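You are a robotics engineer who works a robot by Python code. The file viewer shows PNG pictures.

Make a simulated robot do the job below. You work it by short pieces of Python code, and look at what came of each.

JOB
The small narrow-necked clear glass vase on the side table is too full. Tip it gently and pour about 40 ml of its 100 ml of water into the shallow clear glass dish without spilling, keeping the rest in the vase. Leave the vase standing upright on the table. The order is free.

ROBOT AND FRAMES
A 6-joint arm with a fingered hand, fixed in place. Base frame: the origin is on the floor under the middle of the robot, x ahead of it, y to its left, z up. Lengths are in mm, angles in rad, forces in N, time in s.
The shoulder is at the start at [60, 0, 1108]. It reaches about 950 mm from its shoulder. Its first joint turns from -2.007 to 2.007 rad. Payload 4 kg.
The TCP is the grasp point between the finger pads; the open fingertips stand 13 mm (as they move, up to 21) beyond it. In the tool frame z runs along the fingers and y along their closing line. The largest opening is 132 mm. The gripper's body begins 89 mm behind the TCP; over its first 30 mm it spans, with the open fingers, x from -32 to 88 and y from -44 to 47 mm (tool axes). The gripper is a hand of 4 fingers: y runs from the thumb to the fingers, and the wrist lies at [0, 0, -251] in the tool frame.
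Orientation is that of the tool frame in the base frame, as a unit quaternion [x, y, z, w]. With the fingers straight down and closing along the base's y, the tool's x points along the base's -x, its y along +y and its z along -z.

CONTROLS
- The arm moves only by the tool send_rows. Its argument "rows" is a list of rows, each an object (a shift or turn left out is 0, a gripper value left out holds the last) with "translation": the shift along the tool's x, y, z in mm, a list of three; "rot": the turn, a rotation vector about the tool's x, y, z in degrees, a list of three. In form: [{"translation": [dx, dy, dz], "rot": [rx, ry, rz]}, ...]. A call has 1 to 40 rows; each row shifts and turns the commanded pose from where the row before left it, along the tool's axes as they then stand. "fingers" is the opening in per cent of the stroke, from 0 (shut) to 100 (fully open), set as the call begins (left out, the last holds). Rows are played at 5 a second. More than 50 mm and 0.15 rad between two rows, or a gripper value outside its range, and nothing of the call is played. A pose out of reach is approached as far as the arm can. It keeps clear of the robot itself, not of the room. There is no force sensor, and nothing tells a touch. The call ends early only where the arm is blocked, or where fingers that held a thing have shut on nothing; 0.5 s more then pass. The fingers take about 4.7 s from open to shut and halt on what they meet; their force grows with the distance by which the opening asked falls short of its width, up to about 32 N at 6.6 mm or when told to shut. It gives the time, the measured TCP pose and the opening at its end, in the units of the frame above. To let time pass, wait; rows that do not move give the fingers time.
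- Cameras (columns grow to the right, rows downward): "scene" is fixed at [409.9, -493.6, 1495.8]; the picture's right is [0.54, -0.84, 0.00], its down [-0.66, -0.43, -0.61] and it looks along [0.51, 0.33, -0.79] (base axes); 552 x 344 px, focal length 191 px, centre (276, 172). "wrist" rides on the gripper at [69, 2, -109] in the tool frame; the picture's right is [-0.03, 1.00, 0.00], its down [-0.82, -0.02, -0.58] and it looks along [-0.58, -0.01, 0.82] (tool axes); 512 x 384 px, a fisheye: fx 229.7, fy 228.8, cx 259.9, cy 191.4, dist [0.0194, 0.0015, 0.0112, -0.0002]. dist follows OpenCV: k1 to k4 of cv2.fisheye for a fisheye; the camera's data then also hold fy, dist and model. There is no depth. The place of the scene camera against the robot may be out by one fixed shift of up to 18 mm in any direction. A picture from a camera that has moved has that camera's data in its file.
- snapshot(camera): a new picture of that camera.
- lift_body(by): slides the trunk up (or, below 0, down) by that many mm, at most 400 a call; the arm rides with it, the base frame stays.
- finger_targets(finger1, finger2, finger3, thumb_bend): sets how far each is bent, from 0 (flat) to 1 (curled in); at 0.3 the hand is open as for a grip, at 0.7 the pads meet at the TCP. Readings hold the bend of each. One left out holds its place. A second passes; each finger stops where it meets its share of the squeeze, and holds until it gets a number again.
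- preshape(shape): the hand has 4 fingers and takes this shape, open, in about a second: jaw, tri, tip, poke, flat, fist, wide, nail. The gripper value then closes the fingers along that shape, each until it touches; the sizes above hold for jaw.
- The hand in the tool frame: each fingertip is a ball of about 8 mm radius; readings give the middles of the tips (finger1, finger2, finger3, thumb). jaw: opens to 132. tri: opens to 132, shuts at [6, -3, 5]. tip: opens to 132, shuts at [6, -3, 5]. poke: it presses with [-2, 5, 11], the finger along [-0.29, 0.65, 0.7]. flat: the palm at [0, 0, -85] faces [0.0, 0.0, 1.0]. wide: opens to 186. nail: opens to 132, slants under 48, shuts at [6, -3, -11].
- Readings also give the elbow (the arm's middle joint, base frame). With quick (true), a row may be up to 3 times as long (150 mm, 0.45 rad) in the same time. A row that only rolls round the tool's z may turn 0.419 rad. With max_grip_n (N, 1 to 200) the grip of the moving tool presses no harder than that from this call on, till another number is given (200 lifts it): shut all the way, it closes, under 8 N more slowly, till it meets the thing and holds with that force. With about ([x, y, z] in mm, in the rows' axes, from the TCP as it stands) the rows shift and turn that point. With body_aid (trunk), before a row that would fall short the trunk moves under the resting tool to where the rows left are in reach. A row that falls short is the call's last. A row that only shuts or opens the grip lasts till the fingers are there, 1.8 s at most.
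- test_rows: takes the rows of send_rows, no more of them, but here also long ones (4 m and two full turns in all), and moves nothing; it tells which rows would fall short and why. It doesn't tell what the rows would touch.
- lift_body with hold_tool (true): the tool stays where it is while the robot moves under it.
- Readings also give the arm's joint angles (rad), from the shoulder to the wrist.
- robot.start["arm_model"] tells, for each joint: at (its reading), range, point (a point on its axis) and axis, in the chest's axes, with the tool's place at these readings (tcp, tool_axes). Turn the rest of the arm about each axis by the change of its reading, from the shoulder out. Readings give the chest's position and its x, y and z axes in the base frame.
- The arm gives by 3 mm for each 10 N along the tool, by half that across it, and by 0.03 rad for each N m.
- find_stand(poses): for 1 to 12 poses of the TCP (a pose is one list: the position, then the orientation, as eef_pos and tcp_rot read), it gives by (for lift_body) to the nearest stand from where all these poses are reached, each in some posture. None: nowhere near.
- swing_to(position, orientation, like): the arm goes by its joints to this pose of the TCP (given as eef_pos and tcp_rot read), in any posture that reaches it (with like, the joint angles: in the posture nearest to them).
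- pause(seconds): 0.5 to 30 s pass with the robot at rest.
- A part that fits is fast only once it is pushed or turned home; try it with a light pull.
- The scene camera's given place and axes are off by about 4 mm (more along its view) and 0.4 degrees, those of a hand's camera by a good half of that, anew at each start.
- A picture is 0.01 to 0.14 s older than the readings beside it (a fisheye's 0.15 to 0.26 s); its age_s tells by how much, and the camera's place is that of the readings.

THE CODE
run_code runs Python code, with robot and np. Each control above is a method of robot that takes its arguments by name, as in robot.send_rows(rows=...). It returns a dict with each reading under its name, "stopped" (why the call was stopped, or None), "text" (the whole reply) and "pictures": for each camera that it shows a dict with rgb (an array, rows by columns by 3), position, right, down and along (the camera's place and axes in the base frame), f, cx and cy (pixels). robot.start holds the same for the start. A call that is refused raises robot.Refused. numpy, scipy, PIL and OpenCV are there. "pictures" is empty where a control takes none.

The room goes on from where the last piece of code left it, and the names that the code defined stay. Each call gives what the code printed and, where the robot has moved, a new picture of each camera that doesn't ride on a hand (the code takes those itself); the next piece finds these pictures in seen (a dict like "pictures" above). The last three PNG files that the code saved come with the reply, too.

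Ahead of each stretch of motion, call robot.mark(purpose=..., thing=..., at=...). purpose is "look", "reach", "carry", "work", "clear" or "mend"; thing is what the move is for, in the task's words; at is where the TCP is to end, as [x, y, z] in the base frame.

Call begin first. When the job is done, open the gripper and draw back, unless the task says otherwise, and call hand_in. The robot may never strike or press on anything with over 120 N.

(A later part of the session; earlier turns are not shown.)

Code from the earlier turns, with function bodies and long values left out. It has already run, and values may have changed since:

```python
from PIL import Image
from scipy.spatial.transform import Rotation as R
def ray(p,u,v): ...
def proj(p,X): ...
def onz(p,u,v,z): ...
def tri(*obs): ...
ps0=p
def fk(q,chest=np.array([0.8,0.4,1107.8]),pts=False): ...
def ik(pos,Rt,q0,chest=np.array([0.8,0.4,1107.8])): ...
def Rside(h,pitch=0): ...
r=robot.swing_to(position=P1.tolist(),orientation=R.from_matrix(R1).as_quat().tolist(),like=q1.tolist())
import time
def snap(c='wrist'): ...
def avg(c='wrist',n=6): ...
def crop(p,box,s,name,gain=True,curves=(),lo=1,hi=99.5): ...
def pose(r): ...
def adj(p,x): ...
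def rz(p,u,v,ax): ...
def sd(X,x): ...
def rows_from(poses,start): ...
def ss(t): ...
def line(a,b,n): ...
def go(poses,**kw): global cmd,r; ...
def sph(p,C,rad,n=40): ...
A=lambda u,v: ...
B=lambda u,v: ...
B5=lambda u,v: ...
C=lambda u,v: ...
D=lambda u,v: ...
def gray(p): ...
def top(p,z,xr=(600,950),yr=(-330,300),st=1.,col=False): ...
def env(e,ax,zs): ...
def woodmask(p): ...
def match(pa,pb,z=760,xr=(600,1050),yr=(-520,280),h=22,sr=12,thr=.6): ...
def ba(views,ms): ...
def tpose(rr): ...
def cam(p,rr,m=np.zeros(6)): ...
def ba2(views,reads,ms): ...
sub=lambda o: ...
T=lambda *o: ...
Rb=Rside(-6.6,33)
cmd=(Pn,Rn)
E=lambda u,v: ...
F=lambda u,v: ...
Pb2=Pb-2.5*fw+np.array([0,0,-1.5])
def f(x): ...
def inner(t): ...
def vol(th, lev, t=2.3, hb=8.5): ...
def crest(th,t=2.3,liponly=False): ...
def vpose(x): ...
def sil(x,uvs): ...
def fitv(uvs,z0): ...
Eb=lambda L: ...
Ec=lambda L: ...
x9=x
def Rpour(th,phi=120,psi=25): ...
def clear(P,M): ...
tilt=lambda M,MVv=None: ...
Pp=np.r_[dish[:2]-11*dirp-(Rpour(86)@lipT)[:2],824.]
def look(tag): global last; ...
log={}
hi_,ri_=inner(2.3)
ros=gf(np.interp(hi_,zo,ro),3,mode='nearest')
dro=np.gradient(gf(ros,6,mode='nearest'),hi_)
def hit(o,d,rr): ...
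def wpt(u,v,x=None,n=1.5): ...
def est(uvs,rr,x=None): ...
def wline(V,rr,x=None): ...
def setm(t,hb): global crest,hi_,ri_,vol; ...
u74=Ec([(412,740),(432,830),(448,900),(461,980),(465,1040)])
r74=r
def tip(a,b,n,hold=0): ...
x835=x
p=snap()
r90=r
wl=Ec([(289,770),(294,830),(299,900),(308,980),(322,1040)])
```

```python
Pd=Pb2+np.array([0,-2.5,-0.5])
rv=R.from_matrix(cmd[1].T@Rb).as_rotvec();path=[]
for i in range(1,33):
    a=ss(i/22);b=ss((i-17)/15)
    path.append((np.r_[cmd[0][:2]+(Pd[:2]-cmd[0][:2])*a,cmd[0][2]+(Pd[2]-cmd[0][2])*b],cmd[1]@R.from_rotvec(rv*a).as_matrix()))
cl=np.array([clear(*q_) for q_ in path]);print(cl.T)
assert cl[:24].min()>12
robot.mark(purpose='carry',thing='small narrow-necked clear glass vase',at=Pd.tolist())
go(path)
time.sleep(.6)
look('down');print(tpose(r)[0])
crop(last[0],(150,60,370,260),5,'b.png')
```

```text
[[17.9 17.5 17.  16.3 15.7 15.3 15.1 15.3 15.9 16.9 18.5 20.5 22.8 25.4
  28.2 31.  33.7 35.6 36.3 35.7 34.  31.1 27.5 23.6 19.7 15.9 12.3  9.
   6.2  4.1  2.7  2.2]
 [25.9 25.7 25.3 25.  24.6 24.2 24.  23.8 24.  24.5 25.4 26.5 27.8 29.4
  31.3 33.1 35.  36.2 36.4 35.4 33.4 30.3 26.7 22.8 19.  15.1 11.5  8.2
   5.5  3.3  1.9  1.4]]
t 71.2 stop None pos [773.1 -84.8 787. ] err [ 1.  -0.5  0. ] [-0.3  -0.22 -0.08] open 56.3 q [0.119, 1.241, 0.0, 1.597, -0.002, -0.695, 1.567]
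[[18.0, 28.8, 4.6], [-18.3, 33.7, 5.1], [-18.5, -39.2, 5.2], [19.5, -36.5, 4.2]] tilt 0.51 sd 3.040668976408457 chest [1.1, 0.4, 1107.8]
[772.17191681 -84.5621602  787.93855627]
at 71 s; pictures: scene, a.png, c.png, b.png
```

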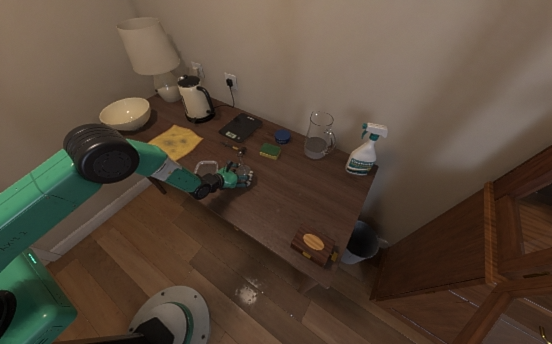

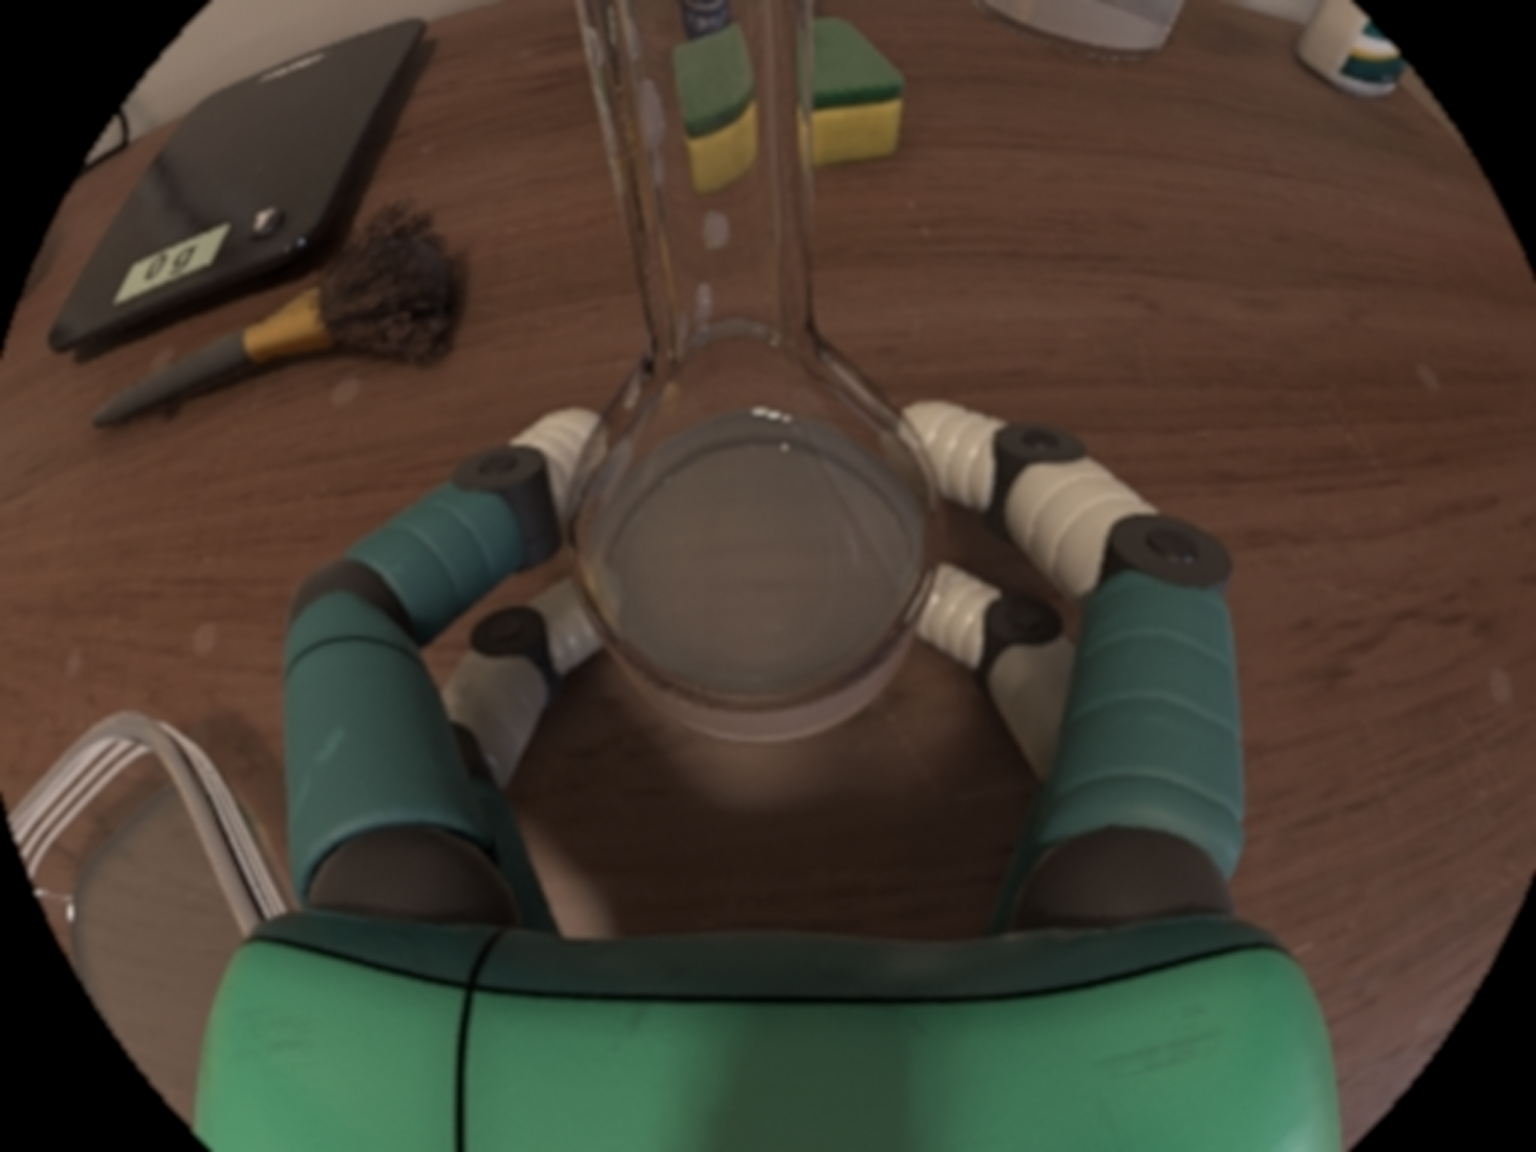

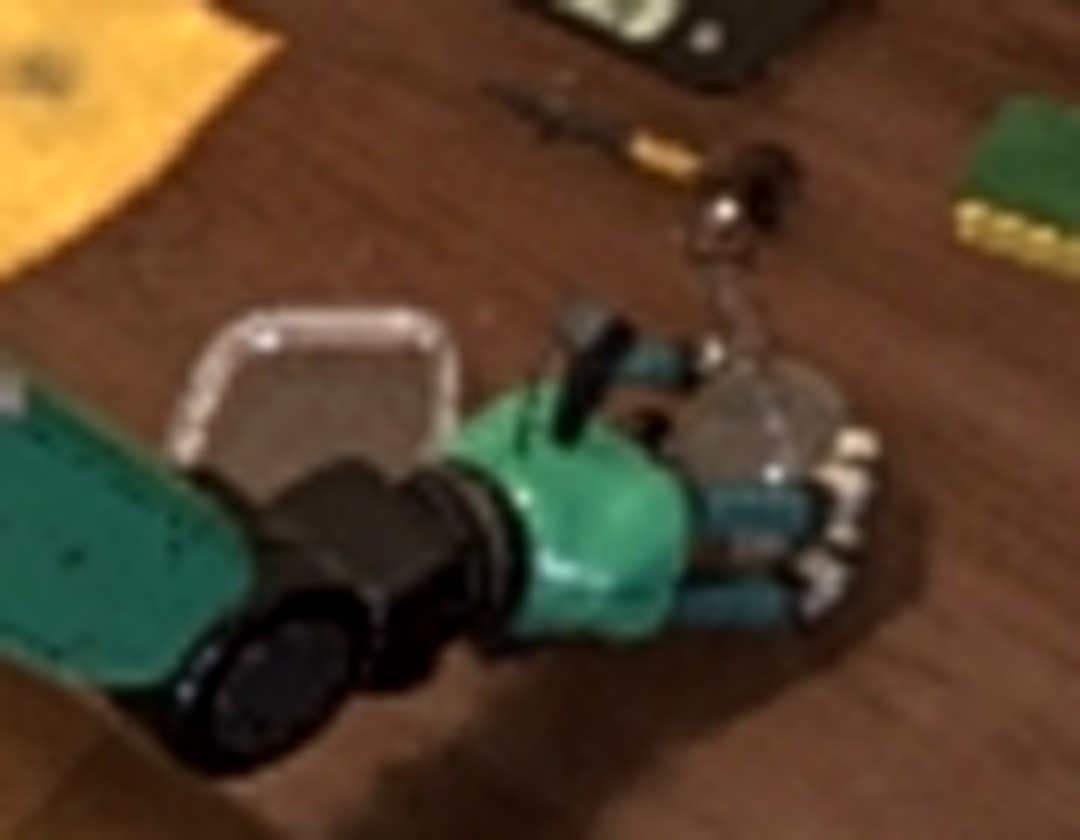

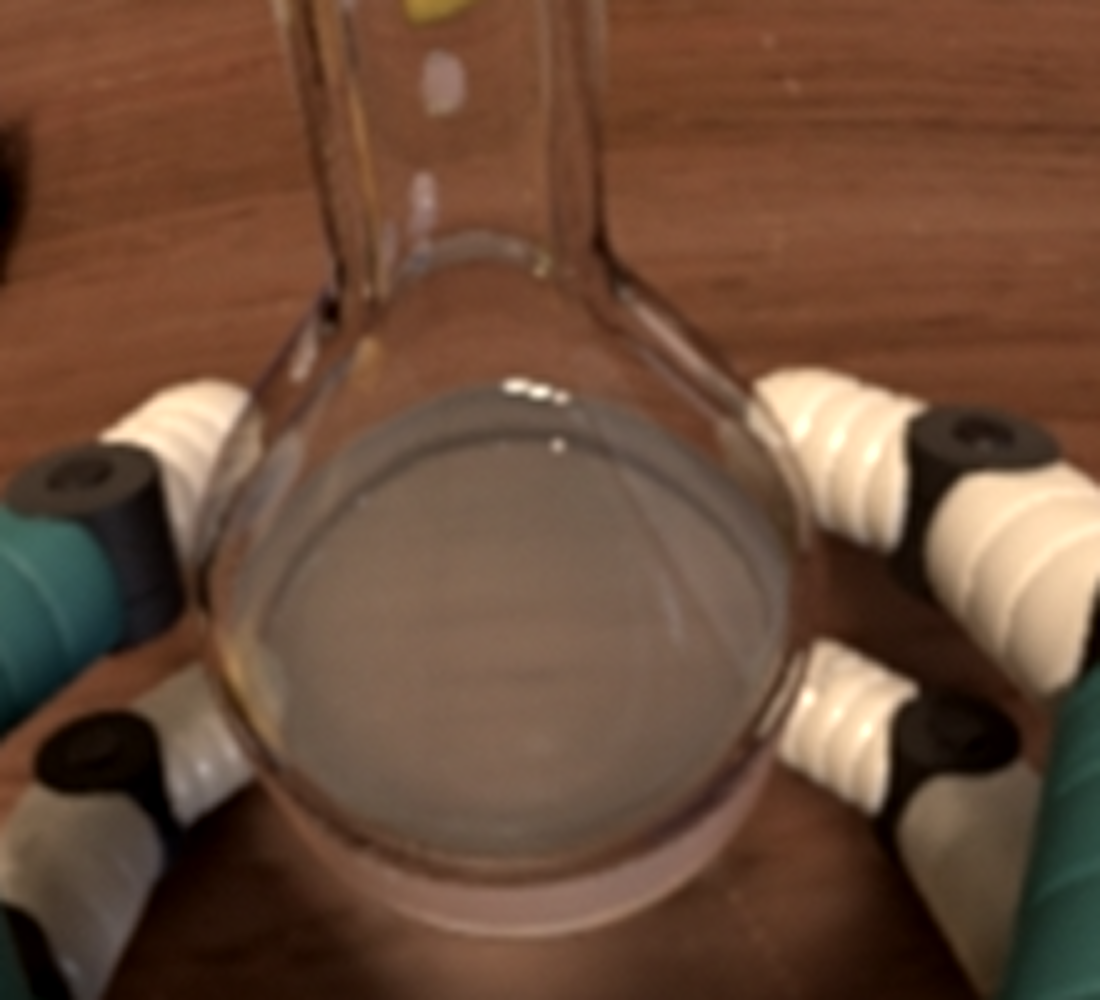

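```python
Pe=np.array([675,-72,868.]);Re=Rside(-6.6,12)
robot.mark(purpose='clear',thing='small narrow-necked clear glass vase',at=Pe.tolist())
go([cmd]*7+line(cmd,(Pe,Re),13),fingers=75)
time.sleep(.5)
pe=avg();re_=r;se=snap('scene')
crop(pe,(0,0,512,384),3,'a.png',gain=False)
c=proj(cam(pe,r),np.array([776,-83,790.]))[0].round().astype(int);bx=(c[0]-45,c[1]-60,c[0]+45,c[1]+50);print(bx)
crop(pe,bx,10,'b.png')
Image.fromarray(np.vstack([np.array(ps0['rgb'])[60:230,85:400],np.array(se['rgb'])[60:230,85:400]])).resize((1260,1360),Image.BICUBIC).save('c.png')
```

```text
t 76.5 stop None pos [675.6 -72.  867.3] err [ 0.6  0.  -0.7] [-0.21  0.05 -0.06] open 98.7 q [0.117, 1.178, 0.0, 2.091, -0.002, -1.489, 1.567]
(np.int64(215), np.int64(107), np.int64(305), np.int64(217))
at 77 s; pictures: scene, a.png, b.png, c.png
```

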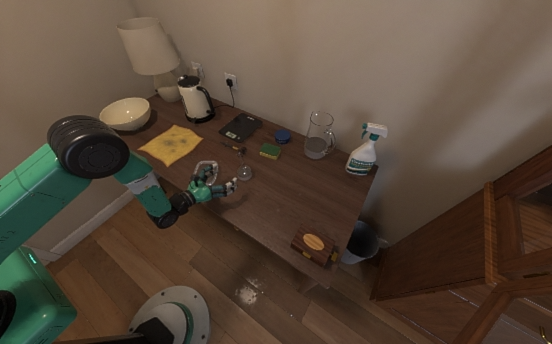

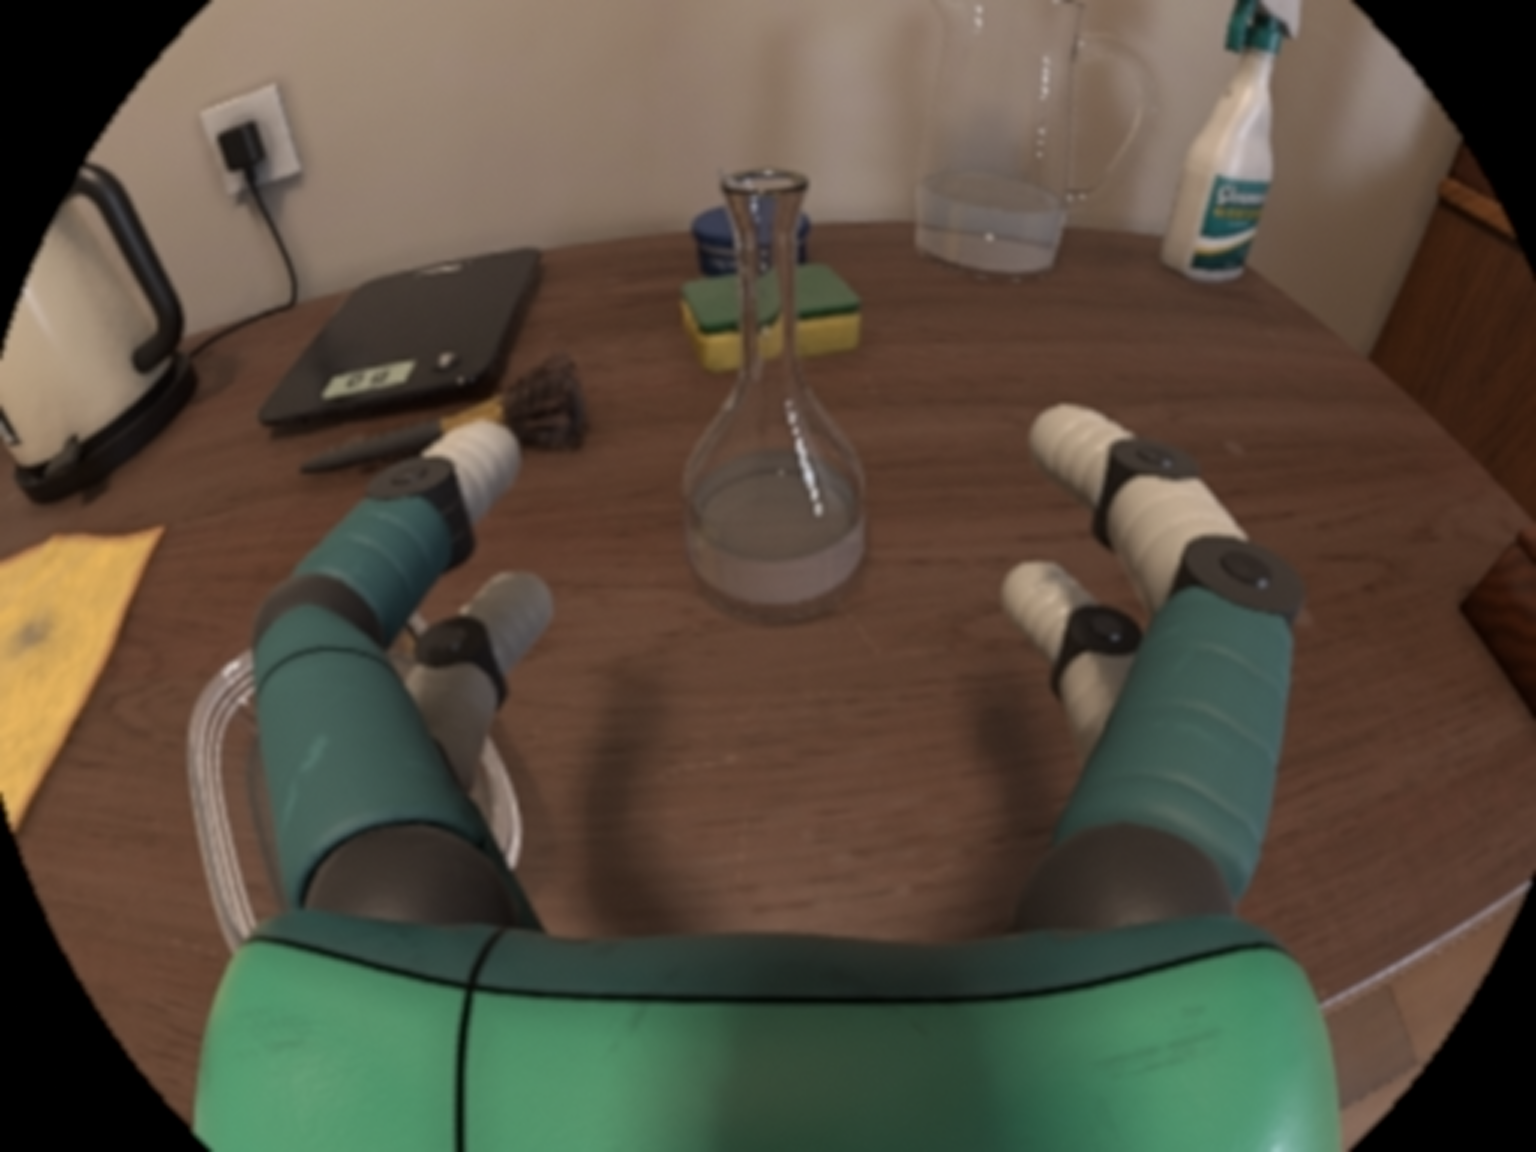

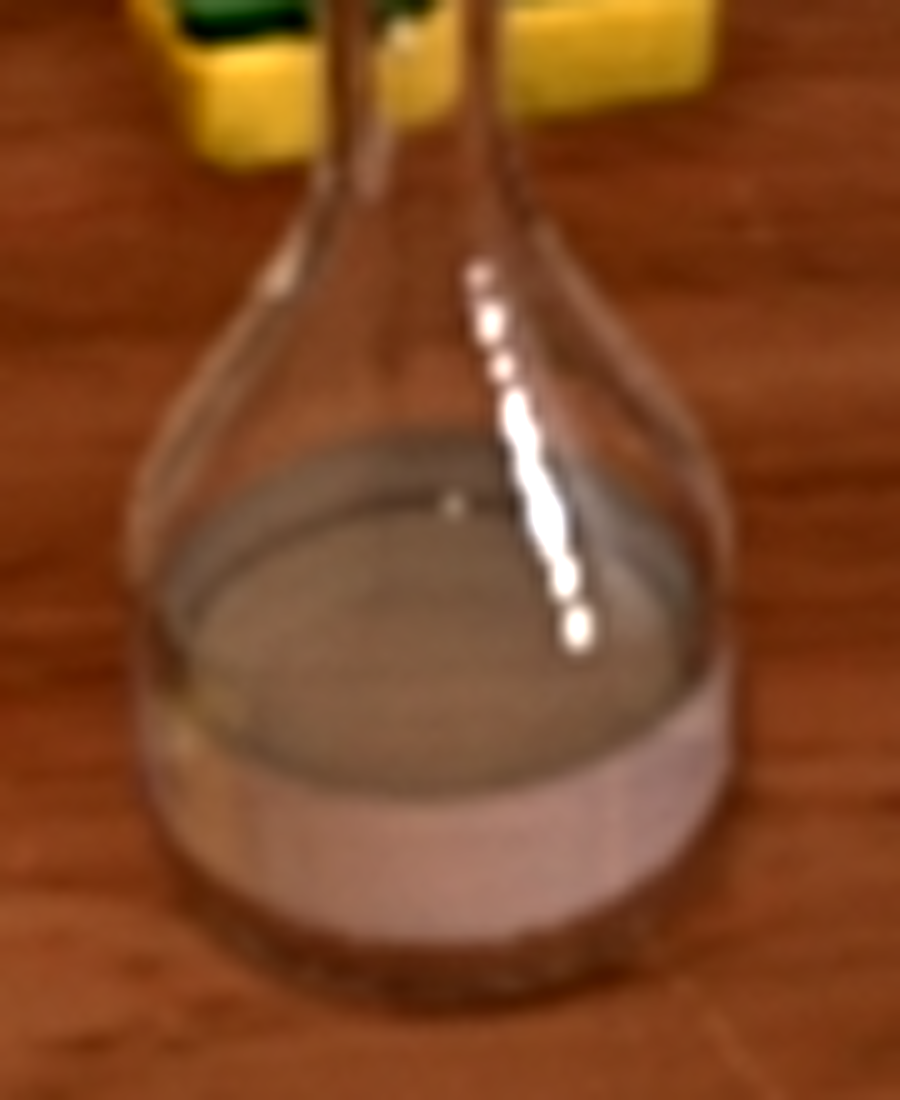

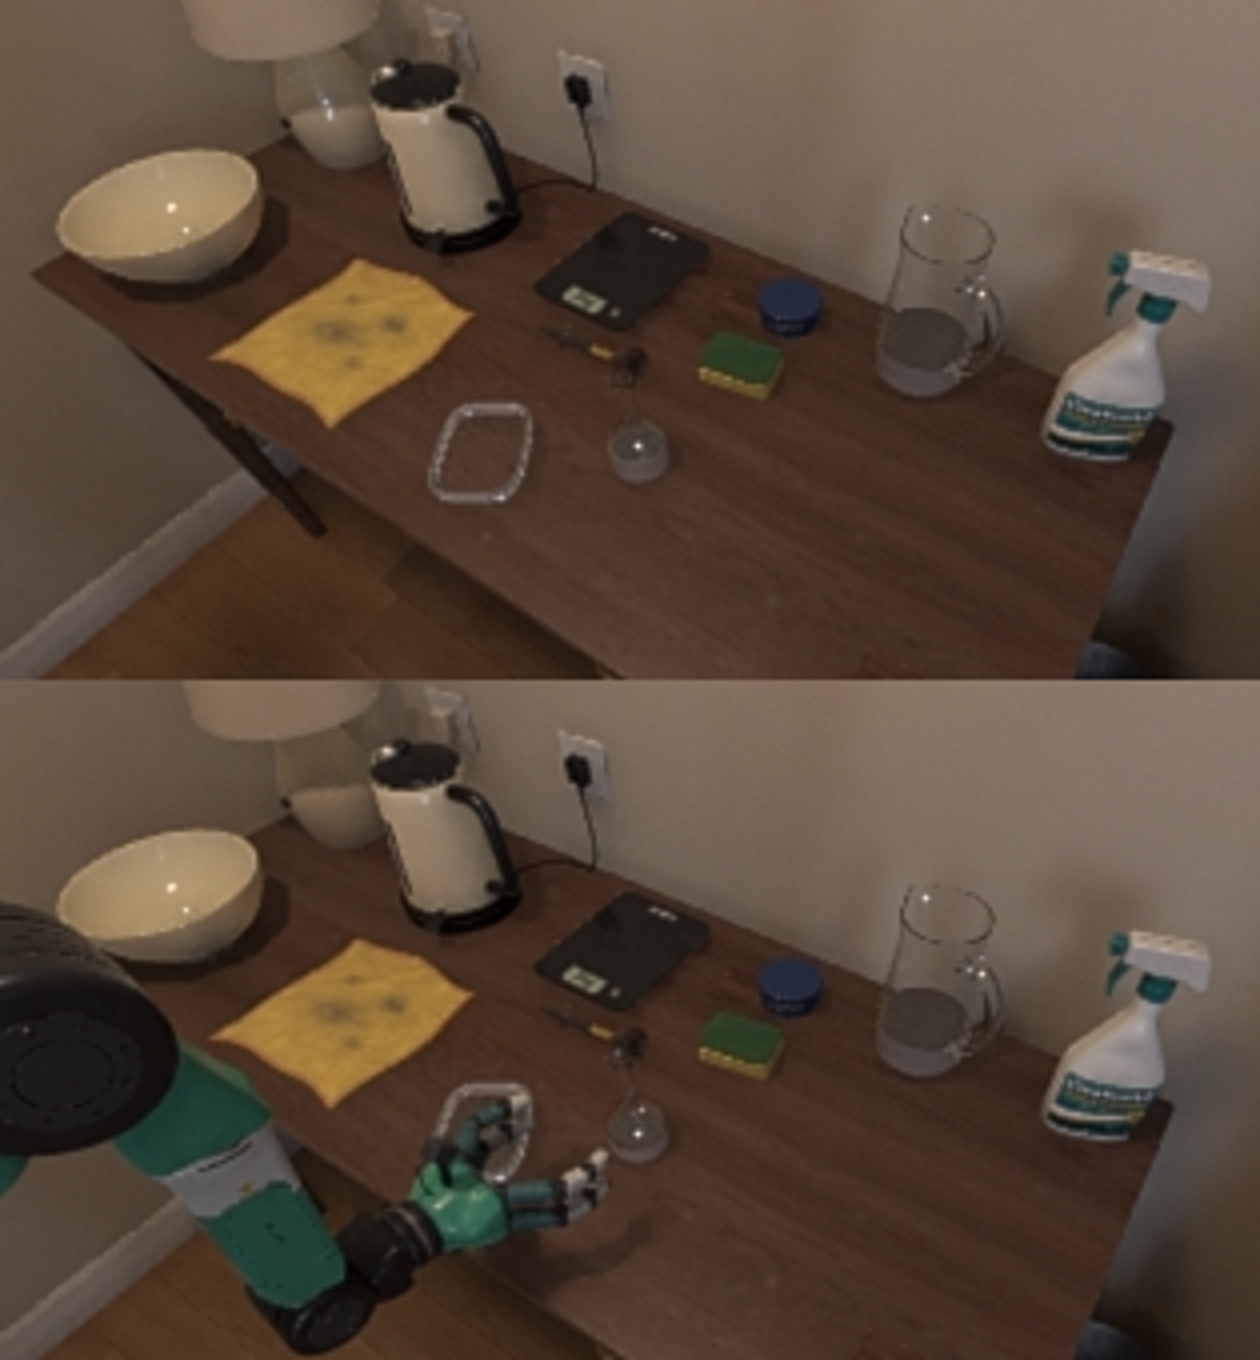

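```python
def wz(p,u,v,ax,n=1.5):
    o,d=ray(p,u,v);o=o-np.r_[ax,758];o=o+d*max(0,np.linalg.norm(o)-130)
    X=hit(o,d,ros);N=np.r_[X[:2]/np.hypot(*X[:2]),-np.interp(X[2],hi_,dro)];N/=np.linalg.norm(N);c=-N@d
    return hit(X,d/n+(c/n-np.sqrt(1-(1-c*c)/n**2))*N,ri_)[2]
pec=cam(pe,re_)
for t in(2.3,3.3):
    setm(t,0);out=[]
    for a,b in[(sub(A(368,825)),sub(A(365,1003))),(sub(B(470,685)),sub(B(480,978))),(sub(D(503,838)),sub(D(510,1072))),((pec,215+44.0,107+80.2),(pec,215+44.3,107+94.6))]:
        s_,b_=wz(*a,[775.8,-83.2]),wz(*b,[775.8,-83.2]);out.append((round(s_,1),round(b_,1),round(vol(0,s_)-vol(0,b_),1)))
    print(t,np.array(out).tolist(),'kept share',out[-1][2]/np.mean([o[2] for o in out[:3]]))
```

```text
2.3 [[45.7, 10.6, 107.2], [45.6, 10.8, 106.4], [45.6, 13.0, 99.9], [32.4, 11.1, 67.3]] kept share 0.6440191387559808
3.3 [[45.1, 10.1, 100.7], [45.0, 10.2, 100.1], [44.8, 12.2, 94.0], [31.8, 10.5, 63.9]] kept share 0.6502713704206241
at 77 s; pictures: none, as the robot has not moved
```

Request:
hand_in()

```text
Handed in.
```

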